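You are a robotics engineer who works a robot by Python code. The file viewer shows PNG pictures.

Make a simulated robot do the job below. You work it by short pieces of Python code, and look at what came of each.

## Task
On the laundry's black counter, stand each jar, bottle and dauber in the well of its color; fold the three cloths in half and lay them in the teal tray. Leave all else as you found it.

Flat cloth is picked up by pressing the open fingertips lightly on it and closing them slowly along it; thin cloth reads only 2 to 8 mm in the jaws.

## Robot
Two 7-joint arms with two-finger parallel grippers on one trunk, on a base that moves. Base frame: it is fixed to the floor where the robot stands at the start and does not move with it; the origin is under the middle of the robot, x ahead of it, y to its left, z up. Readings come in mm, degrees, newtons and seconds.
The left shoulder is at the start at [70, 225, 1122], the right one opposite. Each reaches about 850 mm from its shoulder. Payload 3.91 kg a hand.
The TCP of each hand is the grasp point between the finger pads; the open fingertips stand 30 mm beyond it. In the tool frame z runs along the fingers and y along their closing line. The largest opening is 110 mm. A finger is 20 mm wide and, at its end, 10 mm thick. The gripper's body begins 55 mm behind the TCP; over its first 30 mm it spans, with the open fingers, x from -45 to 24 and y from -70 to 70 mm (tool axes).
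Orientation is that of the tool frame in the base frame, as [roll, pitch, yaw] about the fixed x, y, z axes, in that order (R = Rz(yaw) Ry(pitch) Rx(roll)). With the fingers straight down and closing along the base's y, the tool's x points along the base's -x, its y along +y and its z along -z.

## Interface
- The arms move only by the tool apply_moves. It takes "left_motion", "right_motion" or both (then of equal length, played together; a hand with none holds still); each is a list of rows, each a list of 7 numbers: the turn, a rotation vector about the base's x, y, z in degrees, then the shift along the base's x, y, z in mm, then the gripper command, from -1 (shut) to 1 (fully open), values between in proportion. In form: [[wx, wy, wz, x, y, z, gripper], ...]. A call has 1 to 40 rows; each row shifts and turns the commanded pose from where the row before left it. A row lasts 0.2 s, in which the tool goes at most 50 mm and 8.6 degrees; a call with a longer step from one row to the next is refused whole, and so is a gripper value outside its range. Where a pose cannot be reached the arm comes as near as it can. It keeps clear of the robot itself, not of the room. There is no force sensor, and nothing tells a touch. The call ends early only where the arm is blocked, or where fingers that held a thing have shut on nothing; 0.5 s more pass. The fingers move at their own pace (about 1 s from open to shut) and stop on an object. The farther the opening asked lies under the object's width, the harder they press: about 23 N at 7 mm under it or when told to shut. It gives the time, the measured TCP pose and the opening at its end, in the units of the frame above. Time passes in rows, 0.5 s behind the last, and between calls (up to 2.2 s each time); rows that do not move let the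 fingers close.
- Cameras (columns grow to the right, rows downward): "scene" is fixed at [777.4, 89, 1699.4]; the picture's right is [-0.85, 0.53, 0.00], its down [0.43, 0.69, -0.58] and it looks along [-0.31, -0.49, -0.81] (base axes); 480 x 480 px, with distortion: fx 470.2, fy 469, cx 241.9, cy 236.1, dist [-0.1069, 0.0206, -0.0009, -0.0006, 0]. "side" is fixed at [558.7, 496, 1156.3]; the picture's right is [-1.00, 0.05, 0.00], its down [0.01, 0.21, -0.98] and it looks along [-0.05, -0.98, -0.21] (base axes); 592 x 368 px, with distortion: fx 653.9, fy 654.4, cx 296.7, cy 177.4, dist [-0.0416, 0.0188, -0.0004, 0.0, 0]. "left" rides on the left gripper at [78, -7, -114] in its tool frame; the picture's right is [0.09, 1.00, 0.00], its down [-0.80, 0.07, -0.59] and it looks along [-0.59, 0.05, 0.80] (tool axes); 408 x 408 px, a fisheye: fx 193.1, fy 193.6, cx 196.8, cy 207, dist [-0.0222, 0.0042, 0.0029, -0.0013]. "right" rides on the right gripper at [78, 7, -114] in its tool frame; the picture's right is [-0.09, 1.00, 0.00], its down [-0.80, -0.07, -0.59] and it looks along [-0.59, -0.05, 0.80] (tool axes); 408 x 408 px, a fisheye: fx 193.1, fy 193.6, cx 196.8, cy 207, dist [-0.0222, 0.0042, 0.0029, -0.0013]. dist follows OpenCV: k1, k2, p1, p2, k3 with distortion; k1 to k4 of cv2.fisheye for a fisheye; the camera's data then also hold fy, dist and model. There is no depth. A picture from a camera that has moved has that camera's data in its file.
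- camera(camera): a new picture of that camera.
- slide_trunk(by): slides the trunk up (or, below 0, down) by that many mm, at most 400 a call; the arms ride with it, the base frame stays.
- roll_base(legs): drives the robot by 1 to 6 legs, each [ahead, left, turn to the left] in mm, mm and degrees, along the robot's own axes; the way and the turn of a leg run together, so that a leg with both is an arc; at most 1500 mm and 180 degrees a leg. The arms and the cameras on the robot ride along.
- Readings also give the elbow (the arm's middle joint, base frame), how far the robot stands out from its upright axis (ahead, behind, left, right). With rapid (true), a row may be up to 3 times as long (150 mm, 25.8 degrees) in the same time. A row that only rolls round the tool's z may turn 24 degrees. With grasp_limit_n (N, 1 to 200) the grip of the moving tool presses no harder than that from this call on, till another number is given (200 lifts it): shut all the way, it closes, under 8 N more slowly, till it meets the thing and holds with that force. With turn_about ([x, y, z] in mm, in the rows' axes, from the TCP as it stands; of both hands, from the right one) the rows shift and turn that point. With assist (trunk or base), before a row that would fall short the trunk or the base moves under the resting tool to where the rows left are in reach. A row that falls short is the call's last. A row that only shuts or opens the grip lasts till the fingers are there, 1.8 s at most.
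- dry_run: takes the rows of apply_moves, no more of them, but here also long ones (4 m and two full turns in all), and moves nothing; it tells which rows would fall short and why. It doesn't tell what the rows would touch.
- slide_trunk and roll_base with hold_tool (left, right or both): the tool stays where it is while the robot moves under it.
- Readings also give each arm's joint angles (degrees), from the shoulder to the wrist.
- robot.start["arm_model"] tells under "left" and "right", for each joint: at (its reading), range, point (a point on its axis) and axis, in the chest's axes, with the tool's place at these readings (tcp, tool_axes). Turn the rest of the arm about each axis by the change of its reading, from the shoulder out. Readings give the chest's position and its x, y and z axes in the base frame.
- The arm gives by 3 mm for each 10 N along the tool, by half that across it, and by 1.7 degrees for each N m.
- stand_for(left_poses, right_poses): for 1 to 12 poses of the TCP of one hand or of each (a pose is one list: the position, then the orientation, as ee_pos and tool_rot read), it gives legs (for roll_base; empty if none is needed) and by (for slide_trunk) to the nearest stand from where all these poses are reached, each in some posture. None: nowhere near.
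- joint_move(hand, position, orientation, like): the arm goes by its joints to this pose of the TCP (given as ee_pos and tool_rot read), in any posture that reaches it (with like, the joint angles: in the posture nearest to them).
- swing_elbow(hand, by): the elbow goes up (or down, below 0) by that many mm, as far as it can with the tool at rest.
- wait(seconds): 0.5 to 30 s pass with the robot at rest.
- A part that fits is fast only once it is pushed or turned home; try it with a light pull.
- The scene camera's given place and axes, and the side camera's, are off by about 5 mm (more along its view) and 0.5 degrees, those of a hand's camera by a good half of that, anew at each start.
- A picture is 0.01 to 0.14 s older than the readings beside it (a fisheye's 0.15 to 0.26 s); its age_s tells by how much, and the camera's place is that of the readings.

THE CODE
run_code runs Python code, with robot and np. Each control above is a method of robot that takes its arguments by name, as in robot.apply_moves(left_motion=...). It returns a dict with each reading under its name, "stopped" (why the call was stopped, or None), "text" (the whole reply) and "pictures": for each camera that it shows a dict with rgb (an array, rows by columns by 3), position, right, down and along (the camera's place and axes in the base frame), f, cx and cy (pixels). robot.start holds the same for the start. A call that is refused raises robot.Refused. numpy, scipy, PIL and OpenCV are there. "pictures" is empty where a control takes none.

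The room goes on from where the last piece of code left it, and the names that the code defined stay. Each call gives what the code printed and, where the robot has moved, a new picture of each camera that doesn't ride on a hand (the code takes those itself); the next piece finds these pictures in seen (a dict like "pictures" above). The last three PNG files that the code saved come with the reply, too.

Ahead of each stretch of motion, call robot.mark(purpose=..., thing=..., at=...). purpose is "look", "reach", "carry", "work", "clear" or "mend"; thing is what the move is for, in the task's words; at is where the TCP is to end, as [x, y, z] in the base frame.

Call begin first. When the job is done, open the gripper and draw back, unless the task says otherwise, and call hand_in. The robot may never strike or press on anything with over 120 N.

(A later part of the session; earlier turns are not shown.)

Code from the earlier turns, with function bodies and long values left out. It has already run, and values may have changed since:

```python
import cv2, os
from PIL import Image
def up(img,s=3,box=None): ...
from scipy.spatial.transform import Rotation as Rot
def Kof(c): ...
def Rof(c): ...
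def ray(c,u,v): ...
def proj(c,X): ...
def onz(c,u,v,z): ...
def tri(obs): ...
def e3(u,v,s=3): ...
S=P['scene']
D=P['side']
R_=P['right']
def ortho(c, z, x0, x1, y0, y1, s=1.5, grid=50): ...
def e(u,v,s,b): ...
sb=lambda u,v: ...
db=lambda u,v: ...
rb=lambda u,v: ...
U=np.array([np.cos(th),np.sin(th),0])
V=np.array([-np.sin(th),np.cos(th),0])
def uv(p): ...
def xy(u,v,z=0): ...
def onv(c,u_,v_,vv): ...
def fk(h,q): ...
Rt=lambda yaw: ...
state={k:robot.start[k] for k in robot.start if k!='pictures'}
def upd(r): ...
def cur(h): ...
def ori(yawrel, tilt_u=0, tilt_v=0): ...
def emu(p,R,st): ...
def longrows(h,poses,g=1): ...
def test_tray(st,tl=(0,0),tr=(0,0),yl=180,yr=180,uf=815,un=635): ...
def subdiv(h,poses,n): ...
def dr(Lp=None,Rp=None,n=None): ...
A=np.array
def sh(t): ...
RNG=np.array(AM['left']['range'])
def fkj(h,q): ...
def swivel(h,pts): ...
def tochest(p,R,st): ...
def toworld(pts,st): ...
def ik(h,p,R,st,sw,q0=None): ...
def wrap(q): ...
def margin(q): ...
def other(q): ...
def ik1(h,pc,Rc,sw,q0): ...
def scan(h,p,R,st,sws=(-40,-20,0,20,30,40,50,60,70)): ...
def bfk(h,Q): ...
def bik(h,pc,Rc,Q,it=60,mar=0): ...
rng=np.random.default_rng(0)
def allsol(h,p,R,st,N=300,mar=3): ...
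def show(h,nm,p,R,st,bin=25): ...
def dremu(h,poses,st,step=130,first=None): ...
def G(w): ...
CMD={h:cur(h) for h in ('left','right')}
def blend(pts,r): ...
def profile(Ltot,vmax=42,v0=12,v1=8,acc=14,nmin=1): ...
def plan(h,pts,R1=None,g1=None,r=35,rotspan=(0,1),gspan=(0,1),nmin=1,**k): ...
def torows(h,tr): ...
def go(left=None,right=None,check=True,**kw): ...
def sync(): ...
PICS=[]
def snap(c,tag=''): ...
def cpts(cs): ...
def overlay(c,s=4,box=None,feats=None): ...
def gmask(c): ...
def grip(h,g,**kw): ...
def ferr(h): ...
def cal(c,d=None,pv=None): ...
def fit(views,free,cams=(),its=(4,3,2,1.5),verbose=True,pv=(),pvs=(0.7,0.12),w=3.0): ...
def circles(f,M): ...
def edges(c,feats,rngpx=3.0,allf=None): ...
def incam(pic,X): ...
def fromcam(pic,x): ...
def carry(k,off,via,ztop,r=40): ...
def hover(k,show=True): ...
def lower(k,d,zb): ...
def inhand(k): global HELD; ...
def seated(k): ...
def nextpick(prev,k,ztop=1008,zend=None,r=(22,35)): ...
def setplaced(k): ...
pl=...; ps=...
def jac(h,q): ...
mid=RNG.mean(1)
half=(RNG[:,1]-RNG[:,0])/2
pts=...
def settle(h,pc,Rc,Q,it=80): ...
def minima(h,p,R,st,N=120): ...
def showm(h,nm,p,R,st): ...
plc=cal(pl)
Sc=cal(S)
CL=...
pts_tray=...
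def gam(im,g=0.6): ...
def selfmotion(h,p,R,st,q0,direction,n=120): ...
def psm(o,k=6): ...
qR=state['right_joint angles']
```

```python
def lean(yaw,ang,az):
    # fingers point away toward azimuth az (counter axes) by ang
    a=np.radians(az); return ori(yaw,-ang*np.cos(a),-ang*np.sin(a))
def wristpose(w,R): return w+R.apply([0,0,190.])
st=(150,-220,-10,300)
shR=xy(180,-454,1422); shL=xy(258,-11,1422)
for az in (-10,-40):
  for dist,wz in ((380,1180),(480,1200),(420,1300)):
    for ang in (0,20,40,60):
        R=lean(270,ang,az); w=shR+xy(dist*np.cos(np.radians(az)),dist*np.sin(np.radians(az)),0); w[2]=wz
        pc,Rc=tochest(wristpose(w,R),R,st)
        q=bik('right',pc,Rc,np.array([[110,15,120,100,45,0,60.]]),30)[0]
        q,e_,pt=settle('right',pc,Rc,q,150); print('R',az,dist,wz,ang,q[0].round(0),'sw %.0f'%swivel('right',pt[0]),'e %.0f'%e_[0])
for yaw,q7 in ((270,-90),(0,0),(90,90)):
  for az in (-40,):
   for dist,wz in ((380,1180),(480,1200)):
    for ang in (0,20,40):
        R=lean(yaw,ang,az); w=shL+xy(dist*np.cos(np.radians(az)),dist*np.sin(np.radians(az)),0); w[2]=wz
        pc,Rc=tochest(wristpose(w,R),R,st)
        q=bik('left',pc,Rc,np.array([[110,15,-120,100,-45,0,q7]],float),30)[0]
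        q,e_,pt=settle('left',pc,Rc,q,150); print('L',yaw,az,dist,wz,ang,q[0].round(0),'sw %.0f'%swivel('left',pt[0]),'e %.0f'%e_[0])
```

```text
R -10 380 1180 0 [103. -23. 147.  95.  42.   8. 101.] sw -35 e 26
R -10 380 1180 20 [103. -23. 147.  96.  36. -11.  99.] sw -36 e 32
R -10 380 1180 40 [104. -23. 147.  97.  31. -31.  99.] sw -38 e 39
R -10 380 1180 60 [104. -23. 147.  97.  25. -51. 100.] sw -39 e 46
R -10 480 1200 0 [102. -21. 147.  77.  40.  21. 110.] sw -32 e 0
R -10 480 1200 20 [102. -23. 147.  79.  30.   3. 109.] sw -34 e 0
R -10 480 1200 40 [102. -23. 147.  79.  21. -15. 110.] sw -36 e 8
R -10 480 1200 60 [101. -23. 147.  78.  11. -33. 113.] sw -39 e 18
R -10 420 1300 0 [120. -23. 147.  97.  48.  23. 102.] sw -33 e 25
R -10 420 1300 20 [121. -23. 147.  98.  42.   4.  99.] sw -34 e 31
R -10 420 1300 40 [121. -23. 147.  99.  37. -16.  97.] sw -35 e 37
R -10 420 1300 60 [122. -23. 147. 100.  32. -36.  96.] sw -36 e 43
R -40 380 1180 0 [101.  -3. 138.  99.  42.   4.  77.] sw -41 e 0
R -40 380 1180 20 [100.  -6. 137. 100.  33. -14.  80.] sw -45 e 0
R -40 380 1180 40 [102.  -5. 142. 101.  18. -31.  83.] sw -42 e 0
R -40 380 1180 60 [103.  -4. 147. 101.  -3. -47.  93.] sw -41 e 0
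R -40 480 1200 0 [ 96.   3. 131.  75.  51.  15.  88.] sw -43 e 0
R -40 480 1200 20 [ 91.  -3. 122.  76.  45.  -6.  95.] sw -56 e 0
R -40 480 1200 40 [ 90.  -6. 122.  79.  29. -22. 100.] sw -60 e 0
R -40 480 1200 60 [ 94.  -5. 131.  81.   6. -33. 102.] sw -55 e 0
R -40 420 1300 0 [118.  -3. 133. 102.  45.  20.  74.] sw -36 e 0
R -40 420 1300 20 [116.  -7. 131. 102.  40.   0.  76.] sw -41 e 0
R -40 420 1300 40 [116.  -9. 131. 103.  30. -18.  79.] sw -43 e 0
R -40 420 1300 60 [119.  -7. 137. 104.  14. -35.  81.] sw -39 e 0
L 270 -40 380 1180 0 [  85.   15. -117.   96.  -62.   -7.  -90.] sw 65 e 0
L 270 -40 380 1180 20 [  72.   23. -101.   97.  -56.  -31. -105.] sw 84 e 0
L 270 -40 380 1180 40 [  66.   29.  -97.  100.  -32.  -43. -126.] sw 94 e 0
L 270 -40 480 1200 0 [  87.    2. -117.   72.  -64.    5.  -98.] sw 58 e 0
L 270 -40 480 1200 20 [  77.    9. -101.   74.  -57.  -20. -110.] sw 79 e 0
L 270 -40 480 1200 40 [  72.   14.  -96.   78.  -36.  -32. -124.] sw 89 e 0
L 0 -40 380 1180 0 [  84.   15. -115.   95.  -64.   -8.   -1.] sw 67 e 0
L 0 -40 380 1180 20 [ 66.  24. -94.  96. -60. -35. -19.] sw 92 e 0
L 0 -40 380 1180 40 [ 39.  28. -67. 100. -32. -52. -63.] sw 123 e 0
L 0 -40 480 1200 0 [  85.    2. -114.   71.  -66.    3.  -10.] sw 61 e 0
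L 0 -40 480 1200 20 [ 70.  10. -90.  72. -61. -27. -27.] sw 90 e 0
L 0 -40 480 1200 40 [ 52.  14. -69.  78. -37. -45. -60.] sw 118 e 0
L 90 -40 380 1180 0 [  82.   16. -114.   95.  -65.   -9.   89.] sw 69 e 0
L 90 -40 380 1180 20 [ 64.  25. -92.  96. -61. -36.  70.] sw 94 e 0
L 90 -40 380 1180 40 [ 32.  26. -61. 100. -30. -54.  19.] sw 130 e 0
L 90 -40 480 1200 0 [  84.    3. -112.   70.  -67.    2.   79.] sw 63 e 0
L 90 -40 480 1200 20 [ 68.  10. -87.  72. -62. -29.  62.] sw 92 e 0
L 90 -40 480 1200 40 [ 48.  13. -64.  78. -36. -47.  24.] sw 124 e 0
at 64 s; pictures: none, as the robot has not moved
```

```python
def spheres(h,q,st):
    p,Rm,pts,_=fkj(h,q); out=[]
    for a_,b_,r,n in ((pts[1],pts[3],56,6),(pts[3],pts[4],44,7),(pts[4],pts[5],47,3),(pts[5],pts[6],42,2)):
        out+=[np.r_[a_+(b_-a_)*t,r] for t in np.linspace(0,1,n)]
    s=-1 if h=='left' else 1
    loc=[(0,y,z,24) for y in(-48,-24,0,24,48) for z in(-78,-98)]+[(-25,0,-78,22),(-25,0,-100,22),(82,7*s,-120,22),(55,7*s,-132,12),(0,0,-35,26),(0,0,10,18)]
    out+=[np.r_[p+Rm@np.array(l[:3],float),l[3]] for l in loc]
    out=np.array(out); chest=out.copy(); w=toworld(out[:,:3],st); out[:,:3]=np.c_[w@U,w@V,w[:,2]]; return out,chest
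def segd(Pn,a_,b_):
    a_,b_=np.array(a_,float),np.array(b_,float); t=np.clip((Pn-a_)@(b_-a_)/((b_-a_)@(b_-a_)),0,1); return np.linalg.norm(Pn-a_-t[:,None]*(b_-a_),axis=1)
RACK=[((560,178,700),(325,178,1340)),((570,178,700),(780,178,1340)),((430,178,1056),(430,770,1056)),((686,178,1056),(686,770,1056)),((339,178,1300),(339,770,1300)),((767,178,1300),(767,770,1300))]
def boxd(Pn,lo,hi): return np.linalg.norm(np.maximum(0,np.maximum(np.array(lo)-Pn,Pn-np.array(hi))),axis=1)
def clear(qs,st):
    sp={h:spheres(h,qs[h],st) for h in qs}; o={}
    if len(qs)==2:
        a_,b_=sp['left'][0],sp['right'][0]; o['arms']=(np.linalg.norm(a_[:,None,:3]-b_[None,:,:3],axis=2)-a_[:,None,3]-b_[None,:,3]).min()
    al=np.concatenate([v[0] for v in sp.values()])
    o['rack']=min((segd(al[:,:3],*s)-al[:,3]-9).min() for s in RACK); o['wall']=(912-al[:,0]-al[:,3]).min()
    o['fuse']=(boxd(al[:,:3],(780,-350,1330),(915,250,1700))-al[:,3]).min()
    o['door']=(segd(np.c_[al[:,:2],0*al[:,0]],(525,-765,0),(287,-1268,0))-al[:,3]-25).min()
    o['chest']=min((boxd(v[1][3:,:3],(-100,-150,-170),(135,150,110))-v[1][3:,3]).min() for v in sp.values())
    return o
def cpose(c,phi,tau,s,h,cam,side=0,z=None):
    # c: (u,v,z) of the middle between the fingertips; phi: direction right->left hand; wrists lean toward the right hand by tau, and sideways by side
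    f=np.radians(phi); d=np.cos(f)*U+np.sin(f)*V; nrm=np.cross([0,0,1.],d)
    R=Rot.from_rotvec(-np.radians(side)*d)*Rot.from_rotvec(-np.radians(tau)*nrm)*ori(phi+cam)
    tip=xy(*c)+d*s/2*(1 if h=='left' else -1)
    return tip-R.apply([0,0,30.]),R
def simseq(keys,q0,camL,s=195,nsub=6,verbose=True):
    # keys: (name, centre, phi, tauL, tauR, stand)
    q={h:np.array(q0[h],float) for h in q0}; prev=None; worst={}
    for key in keys:
        nm=key[0]; cur_=np.r_[key[1],key[2:5],key[5]]; mins={}; emax=0
        for t in (np.linspace(0,1,nsub+1)[1:] if prev is not None else [1]):
            x=cur_ if prev is None else prev+(cur_-prev)*t; st=tuple(x[6:10])
            for h in q:
                p,R=cpose(x[:3],x[3],x[4] if h=='left' else x[5],s,h,camL if h=='left' else 180)
                pc,Rc=tochest(p,R,st)
                if prev is None: q[h]=bik(h,pc,Rc,q[h][None],30)[0][0]
                Q,e_,_=settle(h,pc,Rc,q[h][None],40 if prev is None else 12); q[h]=Q[0]; emax=max(emax,e_[0])
                mins['m'+h[0]]=min(mins.get('m'+h[0],99),margin(q[h]))
            for k,v in clear(q,st).items(): mins[k]=min(mins.get(k,1e9),v)
        prev=cur_
        for k,v in mins.items(): worst[k]=min(worst.get(k,1e9),v)
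        worst['err']=max(worst.get('err',0),emax)
        if verbose: print('%-9s'%nm,' '.join('%s %s sw%.0f'%(h[0],q[h].round(0).astype(int),swivel(h,fkj(h,q[h])[2])) for h in q),'e%.0f'%emax,' '.join('%s %.0f'%kv for kv in mins.items() if kv[1]<100))
    return worst,q
def seq(Pst,Wst,Tst,tp=15,tl=25,tr=20):
    lay=lambda st:[('tray hi',(720,-335,1010),0,tl,tr,st),('tray lo',(720,-228,892),0,tl,tr,st),('up',(700,-215,980),0,tl,tr,st)]
    return ([('orange',(438,-277,882),90,tp,tp,Pst),('lift',(450,-277,1040),90,tp,tp,Pst)]+lay(Tst)+
     [('pre y',(435,-1,960),90,tp,tp,Pst),('yellow',(435,-1,882),90,tp,tp,Pst),('lift',(450,-15,1040),90,tp,tp,Pst)]+lay(Tst)+
     [('pre w',(725,2,960),90,tp+5,tp+5,Wst),('white',(725,2,882),90,tp+5,tp+5,Wst),('lift',(720,-15,1040),90,tp+5,tp+5,Wst)]+lay(Wst))
q0={'left':[10,10,-20,100,0,-90,0],'right':[10,10,-20,100,0,-90,-60]}
Pst=(150,-220,-10,290); Wst=(195,-200,-3,290)
for camL in (0,180):
    q0['left'][6]=-60 if camL==0 else 100
    print('camL',camL); w,_=simseq(seq(Pst,Wst,Pst),q0,camL); print(w)
```

```text
camL 0
orange    l [  -4   20  -53  106   13 -102  -39] sw165 r [-25 -16   1 111 -17 -89 -90] sw-155 e0 ml 13 mr 7 arms 97 rack 96 chest -33
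lift      l [   0   26  -50  129   17 -115  -43] sw159 r [ -18   -8  -13  131    8 -115  -97] sw-167 e48 ml 0 mr 0 arms 78 rack 62 chest -23
tray hi   l [ 54  -2 -46  47 -45 -66 -87] sw132 r [  9   6 -38 105  23 -91   6] sw170 e36 ml 0 mr 2 arms 72 rack 65 wall 62 fuse 65 chest 21
tray lo   l [ 50  12 -63  48 -39 -46 -83] sw113 r [ 22   4 -56  79 -21 -72  67] sw153 e0 ml 24 mr 27 arms 68 wall 62 fuse 77 chest 21
up        l [ 46  18 -48  68 -58 -61 -74] sw125 r [ 16   2 -52  95  -6 -88  49] sw164 e0 ml 26 mr 25 arms 70 wall 65 fuse 86 chest 13
pre y     l [-45  12  10 133  15 -93 -93] sw150 r [ -7  -9 -53  99   3 -92 -51] sw-167 e0 ml 11 mr 14 arms 77 rack 16 chest -20
yellow    l [-41  13  14 120 -26 -81 -57] sw148 r [ -1  -6 -49  85 -35 -77 -16] sw-176 e0 ml 13 mr 14 arms 97 rack 10 chest -19
lift      l [ -40   21    8  143   22 -109  -94] sw147 r [   1   -9  -59  107   23 -106  -63] sw-175 e0 ml 1 mr 9 arms 97 rack 13 chest -22
tray hi   l [ 54  -2 -46  47 -45 -66 -87] sw132 r [  9   5 -38 105  22 -91   7] sw170 e0 ml 3 mr 12 arms 72 rack 73 wall 62 fuse 66 chest -2
tray lo   l [ 50  12 -63  48 -39 -46 -83] sw113 r [ 22   4 -56  79 -22 -72  67] sw153 e0 ml 24 mr 27 arms 68 wall 62 fuse 77 chest 21
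up        l [ 46  18 -48  68 -58 -61 -74] sw125 r [ 16   2 -52  95  -6 -88  49] sw164 e0 ml 26 mr 25 arms 70 wall 65 fuse 86 chest 13
pre w     l [  15   16   -9   86  -10 -102  -73] sw159 r [ 38 -17 -18  46 -61 -70  -8] sw167 e0 ml 13 mr 6 arms 75 rack 20 wall 81 chest -37
white     l [ 17  18 -12  72 -26 -89 -54] sw153 r [ 39 -16 -23  33 -43 -58 -25] sw160 e0 ml 15 mr 7 arms 91 rack 12 chest -4
lift      l [  18   18  -13   96    3 -114  -83] sw158 r [  86    2 -103   65  -58   11   63] sw70 e0 ml 1 mr 9 arms 91 rack 10 fuse 27 chest 0
tray hi   l [ 53 -11 -51  46 -42 -69 -87] sw134 r [ 75  40 -99 116 -71 -37 159] sw83 e0 ml 5 mr 13 arms 72 rack 28 wall 62 fuse 58 door 75 chest 26
tray lo   l [ 48   4 -67  49 -37 -51 -83] sw118 r [ 13  17 -53  95 -21 -75  72] sw152 e0 ml 15 mr 12 arms 70 rack 97 wall 62 fuse 80 door 88 chest 30
up        l [ 41   8 -47  71 -53 -69 -82] sw136 r [  9  15 -54 110   8 -91  44] sw161 e0 ml 29 mr 24 arms 72 rack 87 wall 65 fuse 97 chest 53
{'ml': np.float64(0.0), 'mr': np.float64(0.0), 'arms': np.float64(68.0977714253039), 'rack': np.float64(9.89979721077853), 'wall': np.float64(61.575379165208915), 'fuse': np.float64(27.062444659201176), 'door': np.float64(74.6646434926732), 'chest': np.float64(-36.77169961404299), 'err': np.float64(47.6682047933742)}
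camL 180
orange    l [   2   22  -63  105   36 -103  126] sw159 r [-25 -16   1 111 -17 -89 -90] sw-155 e0 ml 12 mr 7 arms 38 rack 75 chest -33
lift      l [ -11   16  -35  129  -10 -115  148] sw173 r [ -18   -8  -13  131    8 -115  -97] sw-167 e46 ml 0 mr 0 arms 38 rack 57 chest -23
tray hi   l [ 46  -4 -38  53 -24 -74  69] sw150 r [  9   6 -38 105  23 -91   6] sw170 e39 ml 0 mr 2 arms 28 wall 85 fuse 86 chest 21
tray lo   l [ 39   9 -44  52 -25 -56  72] sw137 r [ 22   4 -56  79 -21 -72  67] sw153 e0 ml 22 mr 27 arms 28 wall 85 chest 21
up        l [ 31  10 -28  74 -32 -75  68] sw152 r [ 16   2 -52  95  -6 -88  49] sw164 e0 ml 33 mr 25 arms 28 wall 88 chest 13
pre y     l [-44  22   1 132  40 -94  74] sw141 r [ -7  -9 -53  99   3 -92 -51] sw-167 e0 ml 12 mr 14 arms 29 rack 55 chest -20
yellow    l [-40  11   1 119  39 -81  68] sw152 r [ -1  -6 -49  85 -35 -77 -16] sw-176 e0 ml 14 mr 14 arms 38 rack 54 chest -19
lift      l [ -41   27    5  143   30 -109   83] sw142 r [   1   -9  -59  107   23 -106  -63] sw-175 e0 ml 1 mr 9 arms 38 rack 57 chest -22
tray hi   l [ 46  -4 -37  53 -23 -74  67] sw151 r [  9   5 -38 105  22 -91   7] sw170 e0 ml 2 mr 12 arms 28 rack 41 wall 85 fuse 86 chest -2
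tray lo   l [ 39   9 -44  52 -25 -56  72] sw137 r [ 22   4 -56  79 -22 -72  67] sw153 e0 ml 22 mr 27 arms 28 wall 85 chest 21
up        l [ 31  10 -28  74 -32 -75  68] sw152 r [ 16   2 -52  95  -6 -88  49] sw164 e0 ml 33 mr 25 arms 28 wall 88 chest 13
pre w     l [  17   20  -21   85   26 -102   82] sw154 r [ 38 -17 -18  46 -61 -70  -8] sw167 e0 ml 13 mr 6 arms 29 rack 2 chest -37
white     l [ 16  14 -20  72  29 -89  79] sw159 r [ 39 -16 -23  33 -43 -58 -25] sw160 e0 ml 15 mr 7 arms 36 rack 6 chest -4
lift      l [  20   23  -21   95   20 -115   87] sw152 r [  86    2 -103   65  -58   11   63] sw70 e0 ml 0 mr 9 arms 36 rack -12 fuse 27 chest 0
tray hi   l [ 46 -12 -46  52 -24 -75  72] sw149 r [ 75  40 -99 116 -71 -37 159] sw83 e0 ml 4 mr 13 arms 28 rack 11 wall 85 fuse 58 door 75 chest 14
tray lo   l [ 39   2 -52  53 -23 -59  73] sw139 r [ 13  17 -53  95 -21 -75  72] sw152 e0 ml 14 mr 12 arms 28 rack 97 wall 85 door 88 chest 18
up        l [ 31   5 -38  75 -29 -77  68] sw153 r [  9  15 -54 110   8 -91  44] sw161 e0 ml 27 mr 24 arms 28 rack 90 wall 88 chest 34
{'ml': np.float64(0.0), 'mr': np.float64(0.0), 'arms': np.float64(27.61601896498256), 'rack': np.float64(-11.700421211343894), 'wall': np.float64(84.95229393754914), 'fuse': np.float64(27.062444659201176), 'door': np.float64(74.6646434926732), 'chest': np.float64(-36.77169961404299), 'err': np.float64(46.15284902192915)}
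at 64 s; pictures: none, as the robot has not moved
```

```python
st=(100,-55,10.6,315); print(uv(state['robot x, y, heading'][:2]))
for p,ang,az in [((470,-540,1040),25,-45),((500,-540,1040),30,-40),((520,-500,1040),30,-35),((560,-500,1040),30,-35),((500,-580,1040),30,-45),((560,-450,1040),30,-30)]:
    R=lean(270,ang,az); o=selfmotion('right',xy(*p),R,st,[105,15,125,110,40,-10,70],-1,80)
    o2=[]
    for x in o:
        o2.append(x)
        if x[0]>0: break
    print(p,ang,az,'end sw %.0f'%o2[-1][0],'min margin %.0f'%min(margin(x[1]) for x in o2),'chest %.0f'%min(clear({'right':x[1]},st)['chest'] for x in o2),'door %.0f'%min(clear({'right':x[1]},st)['door'] for x in o2))
    if p[0] in(500,560): psm(o2,8)
```

```text
[ 97.8 -53.7]
(470, -540, 1040) 25 -45 end sw -170 min margin -3 chest -18 door 162
(500, -540, 1040) 30 -40 end sw -156 min margin -3 chest -32 door 156
   sw  -52 [100.   9. 132. 115.  32. -35.  79.] H 1.03 m15 elbow [ 508. -269. 1474.]
   sw  -82 [ 79.  -8. 116. 114.  45. -44.  99.] H 1.17 m15 elbow [ 493. -187. 1372.]
   sw -109 [ 56. -17.  96. 113.  53. -54. 119.] H 1.48 m6 elbow [ 434. -150. 1272.]
   sw -135 [ 33. -20.  76. 113.  53. -64. 142.] H 1.76 m3 elbow [ 352. -151. 1198.]
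   sw -155 [ 14. -19.  63. 115.  40. -70. 171.] H 2.14 m1 elbow [ 275. -171. 1159.]
   sw -156 [ 12. -18.  62. 115.  37. -71. 175.] H 2.22 m-3 elbow [ 267. -174. 1156.]
(520, -500, 1040) 30 -35 end sw -155 min margin -6 chest -47 door 183
(560, -500, 1040) 30 -35 end sw -155 min margin -5 chest -35 door 175
   sw  -47 [103.   3. 136. 112.  26. -30.  88.] H 1.18 m11 elbow [ 505. -235. 1489.]
   sw  -75 [ 83. -14. 118. 111.  40. -37. 107.] H 1.34 m9 elbow [ 487. -156. 1394.]
   sw -102 [ 61. -22.  96. 110.  50. -47. 125.] H 1.66 m1 elbow [ 436. -123. 1298.]
   sw -127 [ 38. -23.  73. 109.  55. -57. 145.] H 1.88 m-0 elbow [ 366. -132. 1217.]
   sw -150 [ 17. -18.  54. 110.  50. -66. 170.] H 2.08 m2 elbow [ 290. -170. 1163.]
   sw -155 [ 12. -16.  50. 110.  46. -68. 177.] H 2.17 m-5 elbow [ 272. -180. 1155.]
(500, -580, 1040) 30 -45 end sw -160 min margin -5 chest -12 door 123
   sw  -59 [ 95.  10. 127. 110.  35. -33.  81.] H 0.88 m20 elbow [ 510. -277. 1451.]
   sw  -88 [ 73.  -4. 111. 109.  48. -43. 101.] H 1.00 m19 elbow [ 491. -208. 1345.]
   sw -116 [ 50. -12.  92. 108.  55. -54. 122.] H 1.25 m11 elbow [ 428. -181. 1248.]
   sw -142 [ 28. -13.  73. 108.  52. -65. 147.] H 1.52 m10 elbow [ 345. -188. 1180.]
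   sw -160 [ 12. -12.  63. 110.  35. -72. 177.] H 1.99 m-5 elbow [ 273. -207. 1149.]
   sw -160 [ 12. -12.  63. 110.  35. -72. 177.] H 1.99 m-5 elbow [ 273. -207. 1149.]
(560, -450, 1040) 30 -30 end sw -89 min margin -5 chest 30 door 220
   sw  -38 [108.   2. 144. 117.  20. -31.  88.] H 1.46 m3 elbow [ 498. -229. 1516.]
   sw  -66 [ 91. -18. 127. 116.  34. -37. 107.] H 1.66 m5 elbow [ 481. -134. 1430.]
   sw  -89 [ 72. -28. 107. 115.  44. -43. 122.] H 2.04 m-5 elbow [ 440.  -92. 1347.]
at 64 s; pictures: none, as the robot has not moved
```

```python
def linpath(h,qa,qb,st,n=21,full=False):
    Q=np.array([qa+(qb-qa)*t for t in np.linspace(0,1,n)]); p=bfk(h,Q)[0]
    dev=segd(p,p[0],p[-1]+1e-3).max(); sink=min(p[0,2],p[-1,2])-p[:,2].min()
    o={'dev':dev,'sink':sink}
    if full:
        for q in Q:
            for k,v in clear({h:q},st).items(): o[k]=min(o.get(k,1e9),v)
    return o
def solve(h,p,R,st,seed,it=40):
    pc,Rc=tochest(p,R,st); q,e_,_=bik(h,pc,Rc,np.array([seed],float),30)
    if it: q,e_,_=settle(h,pc,Rc,q,it)
    return q[0],e_[0]
st=(98,-54,10.7,315); res_=[]
starts=[((357,-473,1060),0,0),((400,-520,1080),0,0),((420,-540,1080),25,-50),((480,-540,1080),35,-40),((380,-600,1080),30,-60),((520,-500,1080),45,-35)]
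for ps_,a1,az1 in starts:
    qa,ea=solve('right',xy(*ps_),lean(270,a1,az1),st,[110,5,120,115,45,0,60])
    best=[]
    for pe in [(440,-380,1060),(440,-450,1060),(440,-520,1060),(520,-450,1060),(540,-520,1060),(400,-600,1060),(560,-380,1060)]:
        for a2 in (0,20,35):
            az2=np.degrees(np.arctan2(pe[1]+262,pe[0]-208))
            qb,eb=solve('right',xy(*pe),lean(270,a2,az2),st,[0,0,20,105,0,-85,-110])
            if ea>1 or eb>1: continue
            o=linpath('right',qa,qb,st); best.append((o['dev'],o['sink'],pe,a2,qb.round(0)))
    best.sort(key=lambda x:x[0]); print(ps_,a1,qa.round(0),ea.round(1))
    for b_ in best[:4]: print('     dev %.0f sink %.0f'%b_[:2],*b_[2:],{k:int(v) for k,v in linpath('right',qa,b_[4],st,full=True).items() if k in('chest','door')})
    b_=[x for x in best if x[2]==(440,-380,1060)]
    print('     direct:',[(x[3],int(x[0])) for x in b_])
```

```text
(357, -473, 1060) 0 [113.  20. 126. 129.  43.  -7.  52.] 0.0
     dev 249 sink 0 (400, -600, 1060) 0 [  11.    3.   82.  105.  -30. -112. -134.] {'door': 21, 'chest': 38}
     dev 273 sink 0 (400, -600, 1060) 20 [   4.   -6.   84.  115.  -45.  -91. -119.] {'door': 40, 'chest': 10}
     dev 327 sink 0 (440, -520, 1060) 0 [   4.   -5.   66.  114.  -17. -112. -129.] {'door': 19, 'chest': 12}
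     dev 346 sink 0 (440, -520, 1060) 20 [  -0.  -15.   72.  123.  -42.  -89. -110.] {'door': 35, 'chest': -17}
     direct: [(20, 404), (0, 426), (35, 557)]
(400, -520, 1080) 0 [115.  20. 121. 119.  45.   3.  57.] 0.0
     dev 262 sink 0 (400, -600, 1060) 0 [  11.    3.   82.  105.  -30. -112. -134.] {'door': 0, 'chest': 38}
     dev 279 sink 0 (400, -600, 1060) 20 [   4.   -6.   84.  115.  -45.  -91. -119.] {'door': 20, 'chest': 10}
     dev 322 sink 0 (440, -520, 1060) 0 [   4.   -5.   66.  114.  -17. -112. -129.] {'door': 1, 'chest': 12}
     dev 333 sink 0 (440, -520, 1060) 20 [  -0.  -15.   72.  123.  -42.  -89. -110.] {'door': 14, 'chest': -17}
     direct: [(20, 363), (0, 386), (35, 523)]
(420, -540, 1080) 25 [109.  14. 125. 127.  39. -30.  61.] 0.0
     dev 213 sink 0 (400, -600, 1060) 0 [  11.    3.   82.  105.  -30. -112. -134.] {'door': 27, 'chest': 38}
     dev 227 sink 0 (400, -600, 1060) 20 [   4.   -6.   84.  115.  -45.  -91. -119.] {'door': 45, 'chest': 10}
     dev 255 sink 0 (440, -520, 1060) 0 [   4.   -5.   66.  114.  -17. -112. -129.] {'door': 29, 'chest': 12}
     dev 266 sink 0 (440, -520, 1060) 20 [  -0.  -15.   72.  123.  -42.  -89. -110.] {'door': 41, 'chest': -17}
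     direct: [(20, 315), (0, 331), (35, 474)]
(480, -540, 1080) 35 [108.  12. 130. 124.  33. -40.  69.] 0.0
     dev 182 sink 0 (400, -600, 1060) 0 [  11.    3.   82.  105.  -30. -112. -134.] {'door': 32, 'chest': 38}
     dev 190 sink 0 (400, -600, 1060) 20 [   4.   -6.   84.  115.  -45.  -91. -119.] {'door': 50, 'chest': 10}
     dev 222 sink 0 (440, -520, 1060) 0 [   4.   -5.   66.  114.  -17. -112. -129.] {'door': 35, 'chest': 12}
     dev 237 sink 0 (440, -520, 1060) 20 [  -0.  -15.   72.  123.  -42.  -89. -110.] {'door': 47, 'chest': -17}
     direct: [(20, 295), (0, 306), (35, 459)]
(380, -600, 1080) 30 [105.  23. 122. 124.  38. -35.  56.] 0.0
     dev 227 sink 0 (400, -600, 1060) 0 [  11.    3.   82.  105.  -30. -112. -134.] {'door': 24, 'chest': 38}
     dev 238 sink 0 (400, -600, 1060) 20 [   4.   -6.   84.  115.  -45.  -91. -119.] {'door': 41, 'chest': 10}
     dev 247 sink 0 (440, -520, 1060) 0 [   4.   -5.   66.  114.  -17. -112. -129.] {'door': 22, 'chest': 12}
     dev 254 sink 0 (440, -520, 1060) 20 [  -0.  -15.   72.  123.  -42.  -89. -110.] {'door': 36, 'chest': -17}
     direct: [(20, 310), (0, 330), (35, 470)]
(520, -500, 1080) 45 [115.  16. 145. 126.  11. -51.  75.] 0.0
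     dev 160 sink 0 (400, -600, 1060) 0 [  11.    3.   82.  105.  -30. -112. -134.] {'door': 50, 'chest': 38}
     dev 169 sink 0 (400, -600, 1060) 20 [   4.   -6.   84.  115.  -45.  -91. -119.] {'door': 67, 'chest': 10}
     dev 231 sink 0 (440, -520, 1060) 0 [   4.   -5.   66.  114.  -17. -112. -129.] {'door': 51, 'chest': 12}
     dev 239 sink 0 (440, -520, 1060) 20 [  -0.  -15.   72.  123.  -42.  -89. -110.] {'door': 62, 'chest': -17}
     direct: [(20, 344), (0, 346), (35, 507)]
at 64 s; pictures: none, as the robot has not moved
```

```python
def trackq(h,q,poses,st,it=10):
    out=[]
    for p,R in poses:
        pc,Rc=tochest(p,R,st); Q,e_,_=settle(h,pc,Rc,np.array([q],float),it); q=Q[0]; out.append((q,e_[0]))
    return out
for p,ang,az in [((420,-600,1060),25,-55),((400,-630,1060),25,-62),((340,-650,1060),25,-72),((300,-680,1060),25,-78),((440,-620,1060),15,-58)]:
  for yaw in (450,):
    R=lean(yaw,ang,az); o=selfmotion('right',xy(*p),R,st,[105,15,125,110,40,-10,-110],-1,80)
    o2=[]
    for x in o:
        o2.append(x)
        if x[0]>0: break
    print(p,ang,az,'end sw %.0f'%o2[-1][0],'min margin %.0f'%min(margin(x[1]) for x in o2),'chest %.0f'%min(clear({'right':x[1]},st)['chest'] for x in o2),'door %.0f'%min(clear({'right':x[1]},st)['door'] for x in o2))
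    psm(o2,9)
p,ang,az=(380,-630,1060),25,-65
q=solve('right',xy(*p),lean(270,ang,az),st,[105,15,125,110,40,-10,60])[0]
for yaw,(q_,e_) in zip(range(270,640,15),trackq('right',q,[(xy(*p),lean(y,ang,az)) for y in range(270,640,15)],st)):
    if yaw%45==0: print(yaw,q_.round(0),'sw %.0f e %.0f'%(swivel('right',fkj('right',q_)[2]),e_))
```

```text
(420, -600, 1060) 25 -55 end sw 180 min margin -3 chest -2 door 148
   sw  -69 [  90.   13.  118.  115.   50.  -32. -109.] H 0.95 m29 elbow [ 507. -293. 1429.]
   sw -103 [ 63.   1. 102. 113.  68. -47. -92.] H 1.14 m16 elbow [ 474. -236. 1299.]
   sw -136 [ 35.  -3.  81. 111.  83. -63. -74.] H 1.58 m1 elbow [ 382. -232. 1194.]
   sw -167 [ 10.  -1.  62. 110.  84. -80. -50.] H 1.67 m-0 elbow [ 272. -263. 1144.]
   sw -175 [  2.  -5.  61. 114.  55. -83. -18.] H 1.03 m18 elbow [ 226. -250. 1138.]
   sw -177 [ -1.  -9.  66. 117.  22. -83.  11.] H 1.00 m14 elbow [ 208. -234. 1138.]
   sw -177 [ -1. -10.  73. 118. -13. -83.  39.] H 1.04 m13 elbow [ 205. -231. 1138.]
   sw -178 [ -0.  -6.  80. 115. -46. -83.  68.] H 1.06 m17 elbow [ 210. -250. 1137.]
   sw  180 [ -0.  -2.  82. 113. -64. -83.  85.] H 1.24 m20 elbow [ 212. -269. 1137.]
(400, -630, 1060) 25 -62 end sw 180 min margin -0 chest 10 door 137
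   sw  -73 [  87.   17.  116.  112.   51.  -31. -110.] H 0.87 m31 elbow [ 504. -311. 1413.]
   sw -107 [ 59.   5. 101. 109.  69. -47. -92.] H 1.05 m15 elbow [ 466. -260. 1283.]
   sw -141 [ 32.   1.  81. 107.  82. -65. -73.] H 1.45 m2 elbow [ 370. -258. 1184.]
   sw -170 [  8.   2.  65. 108.  78. -80. -45.] H 1.35 m6 elbow [ 265. -279. 1143.]
   sw -177 [  1.  -3.  65. 112.  48. -83. -14.] H 0.88 m20 elbow [ 223. -264. 1137.]
   sw -179 [ -1.  -6.  70. 115.  14. -83.  15.] H 0.90 m17 elbow [ 206. -250. 1137.]
   sw  180 [ -2.  -6.  77. 114. -20. -83.  43.] H 0.92 m17 elbow [ 204. -254. 1137.]
   sw  180 [ -2.  -6.  77. 114. -20. -83.  43.] H 0.92 m17 elbow [ 204. -254. 1137.]
(340, -650, 1060) 25 -72 end sw 180 min margin -1 chest 11 door 160
   sw  -76 [  85.   23.  116.  113.   51.  -32. -117.] H 0.90 m31 elbow [ 495. -346. 1404.]
   sw -110 [ 56.  11. 104. 110.  70. -48. -99.] H 1.07 m14 elbow [ 458. -291. 1273.]
   sw -145 [ 28.   4.  87. 108.  83. -66. -80.] H 1.51 m1 elbow [ 356. -278. 1176.]
   sw -172 [  6.   2.  72. 109.  77. -81. -51.] H 1.36 m7 elbow [ 250. -284. 1140.]
   sw -179 [ -0.  -4.  73. 113.  47. -83. -20.] H 0.93 m19 elbow [ 214. -262. 1137.]
   sw  180 [ -1.  -6.  76. 115.  28. -83.  -4.] H 0.93 m17 elbow [ 205. -252. 1137.]
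(300, -680, 1060) 25 -78 end sw 180 min margin 2 chest 18 door 170
   sw  -76 [  83.   31.  116.  109.   52.  -31. -122.] H 0.89 m31 elbow [ 480. -385. 1400.]
   sw -111 [  54.   18.  107.  107.   70.  -47. -103.] H 1.03 m14 elbow [ 449. -331. 1271.]
   sw -146 [ 26.  10.  92. 104.  81. -67. -83.] H 1.39 m3 elbow [ 349. -308. 1176.]
   sw -171 [  6.   5.  80. 106.  71. -81. -53.] H 1.13 m13 elbow [ 252. -298. 1142.]
   sw -178 [  1.  -1.  81. 110.  40. -83. -22.] H 0.83 m22 elbow [ 220. -275. 1137.]
   sw  180 [ -0.  -4.  87. 112.   7. -84.   7.] H 0.89 m19 elbow [ 208. -262. 1137.]
   sw  180 [ -0.  -4.  87. 112.   7. -84.   7.] H 0.89 m19 elbow [ 208. -262. 1137.]
(440, -620, 1060) 15 -58 end sw -119 min margin -6 chest 75 door 121
   sw  -60 [  96.   21.  117.  104.   52.  -13. -111.] H 0.83 m30 elbow [ 500. -332. 1457.]
   sw  -93 [ 70.  11. 101. 100.  74. -30. -97.] H 1.09 m10 elbow [ 490. -287. 1335.]
   sw -119 [ 50.   9.  87.  97.  90. -47. -88.] H 1.69 m-6 elbow [ 442. -284. 1250.]
270 [100.  26. 121. 115.  40. -27.  58.] sw -57 e 0
315 [ 97.  24. 120. 114.  43. -28.  16.] sw -61 e 0
360 [ 96.  24. 120. 114.  43. -28. -29.] sw -62 e 0
405 [ 94.  22. 119. 114.  45. -29. -72.] sw -65 e 0
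450 [  86.   18.  116.  114.   51.  -32. -112.] sw -74 e 0
495 [  73.   11.  110.  113.   60.  -39. -149.] sw -90 e 0
540 [  39.    2.   89.  110.   79.  -59. -172.] sw -131 e 0
585 [  -2.   -8.   73.  116.   10.  -83. -118.] sw -180 e 0
630 [  -2.   -3.   85.  114.  -51.  -83. -112.] sw 178 e 0
at 64 s; pictures: none, as the robot has not moved
```

```python
from scipy.interpolate import PchipInterpolator
def loop(keys,n):
    # keys: (time 0..1, u,v,z (TCP), yaw, lean_u, lean_v)
    K=np.array(keys,float); f=PchipInterpolator(K[:,0],K[:,1:]); out=[]
    for x in f(np.linspace(0,1,n+1)[1:]): out.append((xy(*x[:3]),ori(x[3],x[4],x[5])))
    return out
def stepmax(poses,p0):
    ps_=[p0]+poses; return max(np.linalg.norm(b_[0]-a_[0]) for a_,b_ in zip(ps_,ps_[1:])),max(np.degrees((b_[1]*a_[1].inv()).magnitude()) for a_,b_ in zip(ps_,ps_[1:]))
st=(97.8,-53.7,10.7,315)
p1=(358,-473,1045)
keys=[(0,*p1,270,0,0),(0.25,335,-640,1065,355,-7,28),(0.5,317,-735,1065,447,-9,40),(0.7,340,-680,1060,520,-10,34),(1,438,-400,1030,630,-8,-12)]
path=loop(keys,50); print(stepmax(path,(xy(*p1),ori(270))))
q=solve('right',xy(*p1),ori(270),st,[110,5,120,115,45,0,60])[0]
for i,(q_,e_) in enumerate(trackq('right',q,path,st)):
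    if i%3==1: print(i,q_.round(0),'sw %.0f e %.0f'%(swivel('right',fkj('right',q_)[2]),e_),{k:int(v) for k,v in clear({'right':q_},st).items() if v<150})
pp=[(xy(*p1),ori(270))]+path[1::2]
E=[emu(p,R,st) for p,R in pp]; E=subdiv('right',E[:1],[8])+E[1:]
print(sh(robot.dry_run(right_motion=longrows('right',E))['text']))
```

```text
(np.float64(27.832825883916552), np.float64(8.318296493149969))
1 [108.  21. 126. 126.  42. -13.  40.] sw -47 e 0 {'chest': 115}
4 [105.  22. 123. 125.  41. -19.  20.] sw -53 e 0 {'chest': 118}
7 [102.  23. 122. 123.  40. -25.   2.] sw -57 e 0 {'chest': 121}
10 [ 97.  24. 121. 120.  39. -30. -16.] sw -63 e 0 {'chest': 124}
13 [ 91.  25. 121. 116.  38. -35. -33.] sw -69 e 0 {'chest': 125}
16 [ 81.  23. 119. 112.  38. -39. -46.] sw -80 e 0 {'chest': 121}
19 [ 67.  18. 116. 108.  37. -45. -52.] sw -97 e 0 {'door': 145, 'chest': 105}
22 [ 52.  12. 111. 106.  34. -51. -55.] sw -116 e 0 {'door': 139, 'chest': 81}
25 [ 41.   7. 106. 106.  31. -55. -61.] sw -130 e 0 {'door': 142, 'chest': 58}
28 [ 32.   2. 101. 107.  30. -59. -70.] sw -142 e 0 {'chest': 37}
31 [ 20.  -4.  93. 110.  27. -64. -76.] sw -156 e 0 {'chest': 16}
34 [  7.  -8.  84. 113.  19. -69. -76.] sw -171 e 0 {'chest': 3}
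37 [ -8.  -9.  78. 117. -12. -75. -56.] sw 173 e 0 {'chest': 0}
40 [ -5. -10.  82. 119. -43. -82. -51.] sw 177 e 0 {'chest': 0}
43 [  4. -16.  82. 122. -36. -92. -83.] sw -170 e 0 {'chest': -21}
46 [   7.  -22.   77.  124.  -25. -101. -110.] sw -163 e 0 {'chest': -40}
49 [  -8.  -17.   46.  123.   30. -108. -156.] sw -175 e 0 {'chest': -27}
every row is in reach
at 64 s; pictures: scene, side
```

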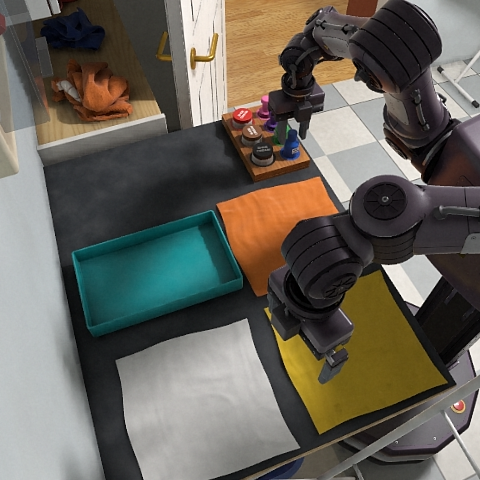

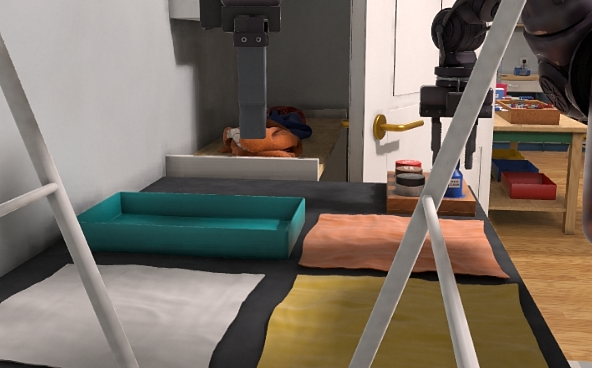

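```python
p0,R=CMD['right']
robot.mark(purpose='clear',thing='blue bottle',at=[float(p0[0]),float(p0[1]),1045.])
r=go(right=plan('right',[np.r_[p0[:2],1045.]],v0=14))
robot.mark(purpose='reach',thing='orange cloth',at=list(map(float,xy(438,-400,1030))))
r=upd(robot.slide_trunk(by=315,hold_tool='right')); print(r['text'])
```

```text
right uv [ 357.6 -473.1 1046.8] err [-0.3  0.4  1.8] rot err 0.1 gap 40.0 q [136.1, -13.7, 72.7, 135.0, 69.3, 49.0, 52.8] elbow [ 398. -172. 1339.]
t 65.8 stopped None chest z 1121.4
clock: 70.9
left_ee_pos: [572.7, -88.6, 1422.3]
left_tool_rot: [179.9, -0.2, 179.9]
left_finger_gap: 110.0
left_joint angles: [156.9, -6.1, -140.7, 85.4, -30.8, 70.2, -170.7]
left_elbow: [288.0, 108.0, 1703.0]
right_ee_pos: [260.6, -532.5, 1045.6]
right_tool_rot: [180.0, 0.3, -101.1]
right_finger_gap: 40.0
right_joint angles: [104.6, 17.2, 125.2, 127.4, 49.9, -10.7, 54.8]
right_elbow: [432.0, -402.0, 1496.0]
trunk travel left (down, up): [-932.0, 8.0]
robot x, y, heading: [85.8, -71.4, -0.3]
stands out: [530.0, 260.0, 280.0, 560.0]
chest position: [92.0, -74.8, 1436.2]
chest axes: [[1.0, -0.0009, -0.0034], [0.0009, 1.0, 0.0019], [0.0034, -0.0019, 1.0]]
at 71 s; pictures: scene, side
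```

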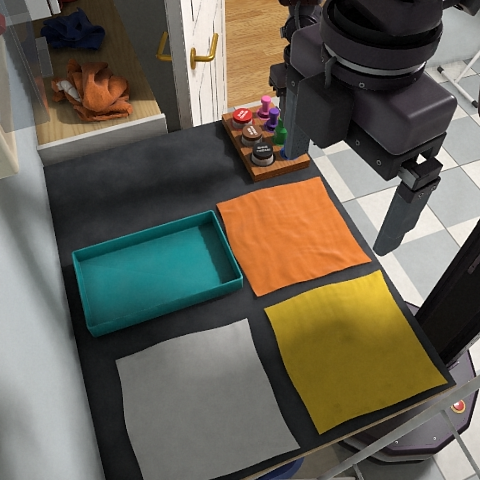

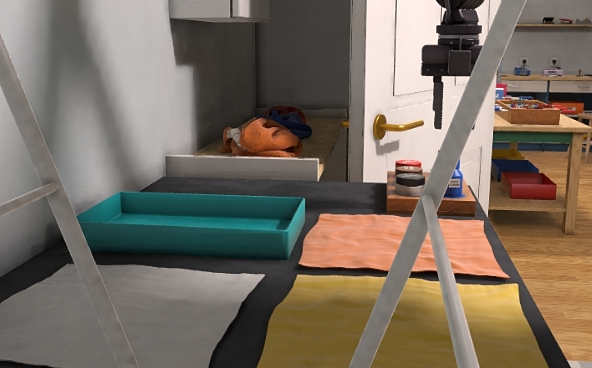

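```python
sync(); pl2=snap('left','high'); ps3=snap('scene','s3')
im=up(pl2['rgb'],3).copy(); cc=cal(pl2)
for a_,b_ in RACK:
    for t in np.linspace(0,1,30):
        x=proj(cc,xy(*(A(a_)+(A(b_)-A(a_))*t)))[0]; cv2.circle(im,(int(x[0]*3+1),int(x[1]*3+1)),1,(255,0,0),-1)
Image.fromarray(im).save('a.png')
path=loop(keys,50)
print(sh(robot.dry_run(right_motion=longrows('right',path[1::2]))['text']))
```

```text
every row is in reach
at 71 s; pictures: scene, side, a.png
```

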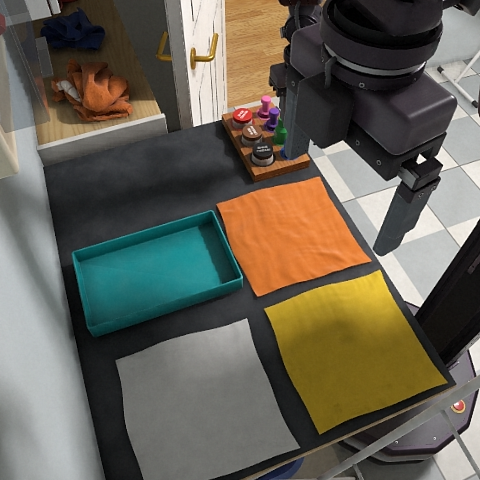

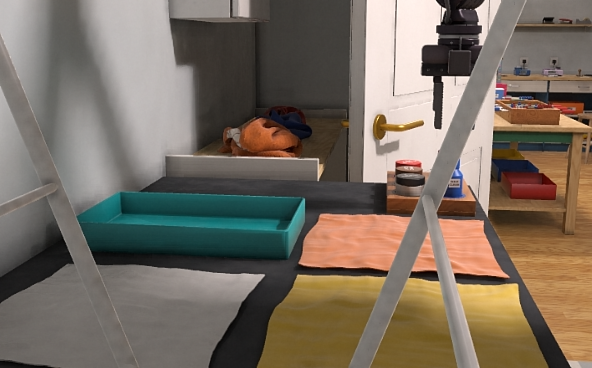

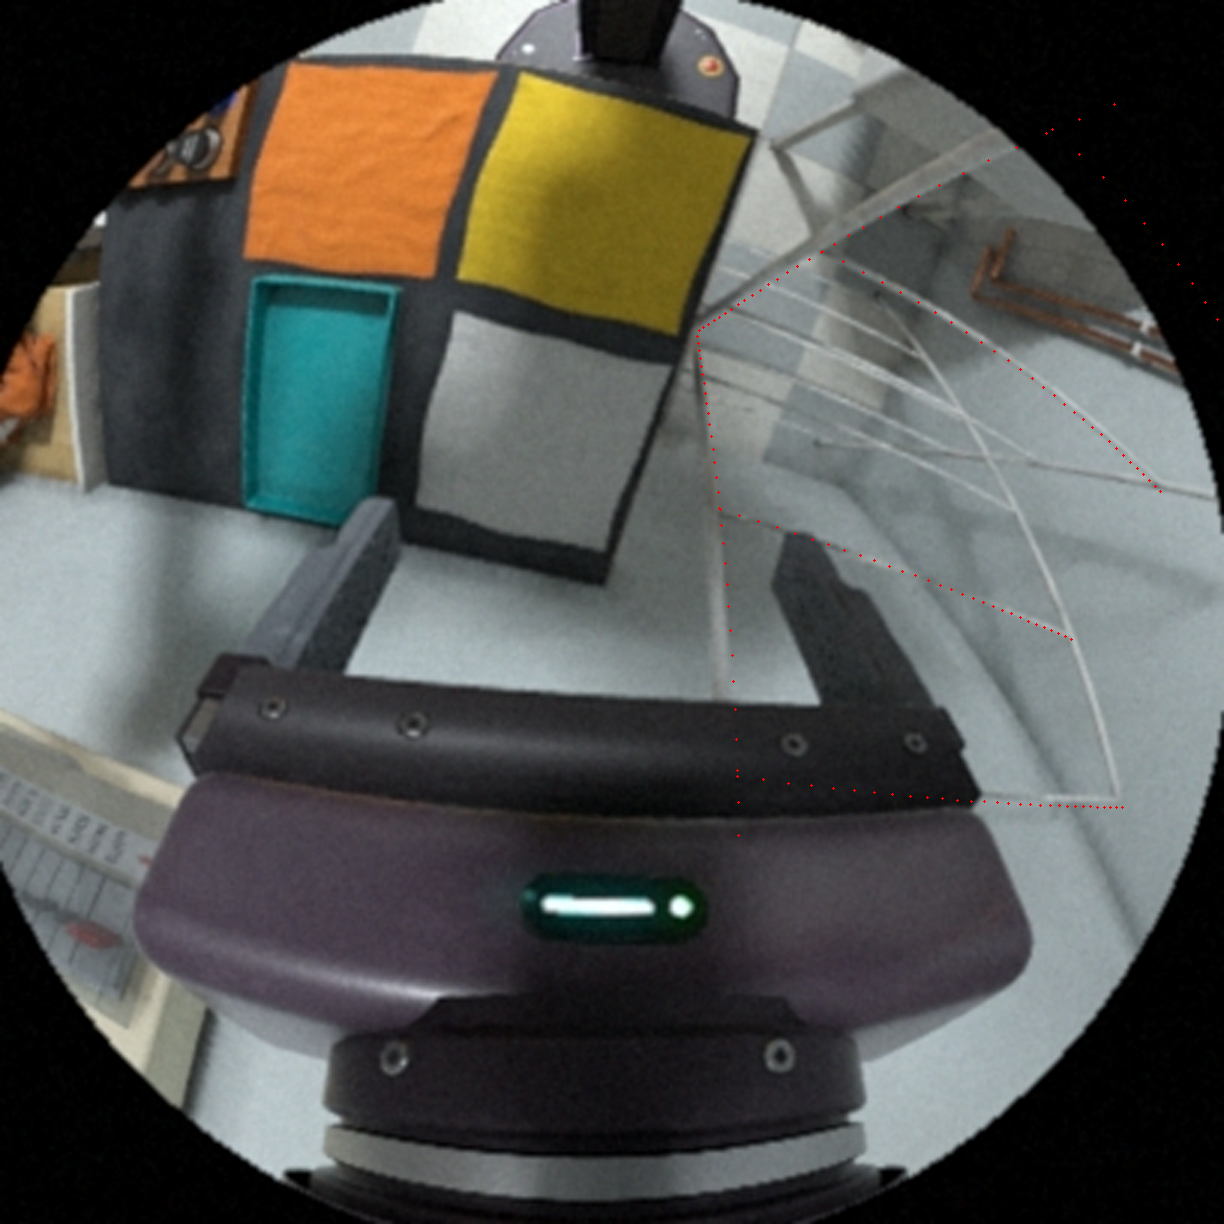

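```python
def onu(c,u_,v_,uu):
    d=ray(c,u_,v_); return uv(c['position']+d*(uu-c['position']@U)/(d@U))
for px in [(0,710),(175,790),(210,1010),(187,1100)]: print('wall edge',px,onu(cc,*e3(*px),914))
for px in [(0,745),(165,825),(170,1000),(150,1065),(0,770),(90,935)]: print('front',px,[onu(cc,*e3(*px),uu) for uu in (860,830,800)])
```

```text
wall edge (0, 710) [ 914.  -477.7 1318.3]
wall edge (175, 790) [ 914.  -238.4 1319.1]
wall edge (210, 1010) [ 914.  -143.9 1481.9]
wall edge (187, 1100) [ 914.  -144.1 1551.9]
front (0, 745) [array([ 860. , -387.1, 1377. ]), array([ 830. , -354.5, 1390.5]), array([ 800. , -321.9, 1404. ])]
front (165, 825) [array([ 860. , -201.3, 1377.7]), array([ 830. , -184.4, 1391.1]), array([ 800. , -167.4, 1404.5])]
front (170, 1000) [array([ 860. , -151.3, 1493.2]), array([ 830. , -138.6, 1496.9]), array([ 800. , -125.8, 1500.6])]
front (150, 1065) [array([ 860. , -152.2, 1538.6]), array([ 830. , -139.4, 1538.4]), array([ 800. , -126.6, 1538.3])]
front (0, 770) [array([ 860. , -369.7, 1397.1]), array([ 830. , -338.6, 1408.8]), array([ 800. , -307.4, 1420.6])]
front (90, 935) [array([ 860. , -220.3, 1476.5]), array([ 830. , -201.7, 1481.6]), array([ 800. , -183.2, 1486.7])]
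at 71 s; pictures: none, as the robot has not moved
```

```python
robot.mark(purpose='reach',thing='orange cloth',at=list(map(float,xy(438,-400,1030))))
r=go(right=[(p,R,G(40+12*min(1,i/20))) for i,(p,R) in enumerate(path[:35])])
print(swivel('right',fkj('right',state['right_joint angles'])[2]))
```

```text
right uv [ 339.8 -678.9 1060.1] err [-0.   1.1  0.1] rot err 0.2 gap 52.1 q [15.4, -7.7, 88.1, 113.9, 29.7, -67.9, -93.5] elbow [ 285. -227. 1148.]
t 78.4 stopped None chest z 1437.0
-161.35775085854198
at 78 s; pictures: scene, side
```

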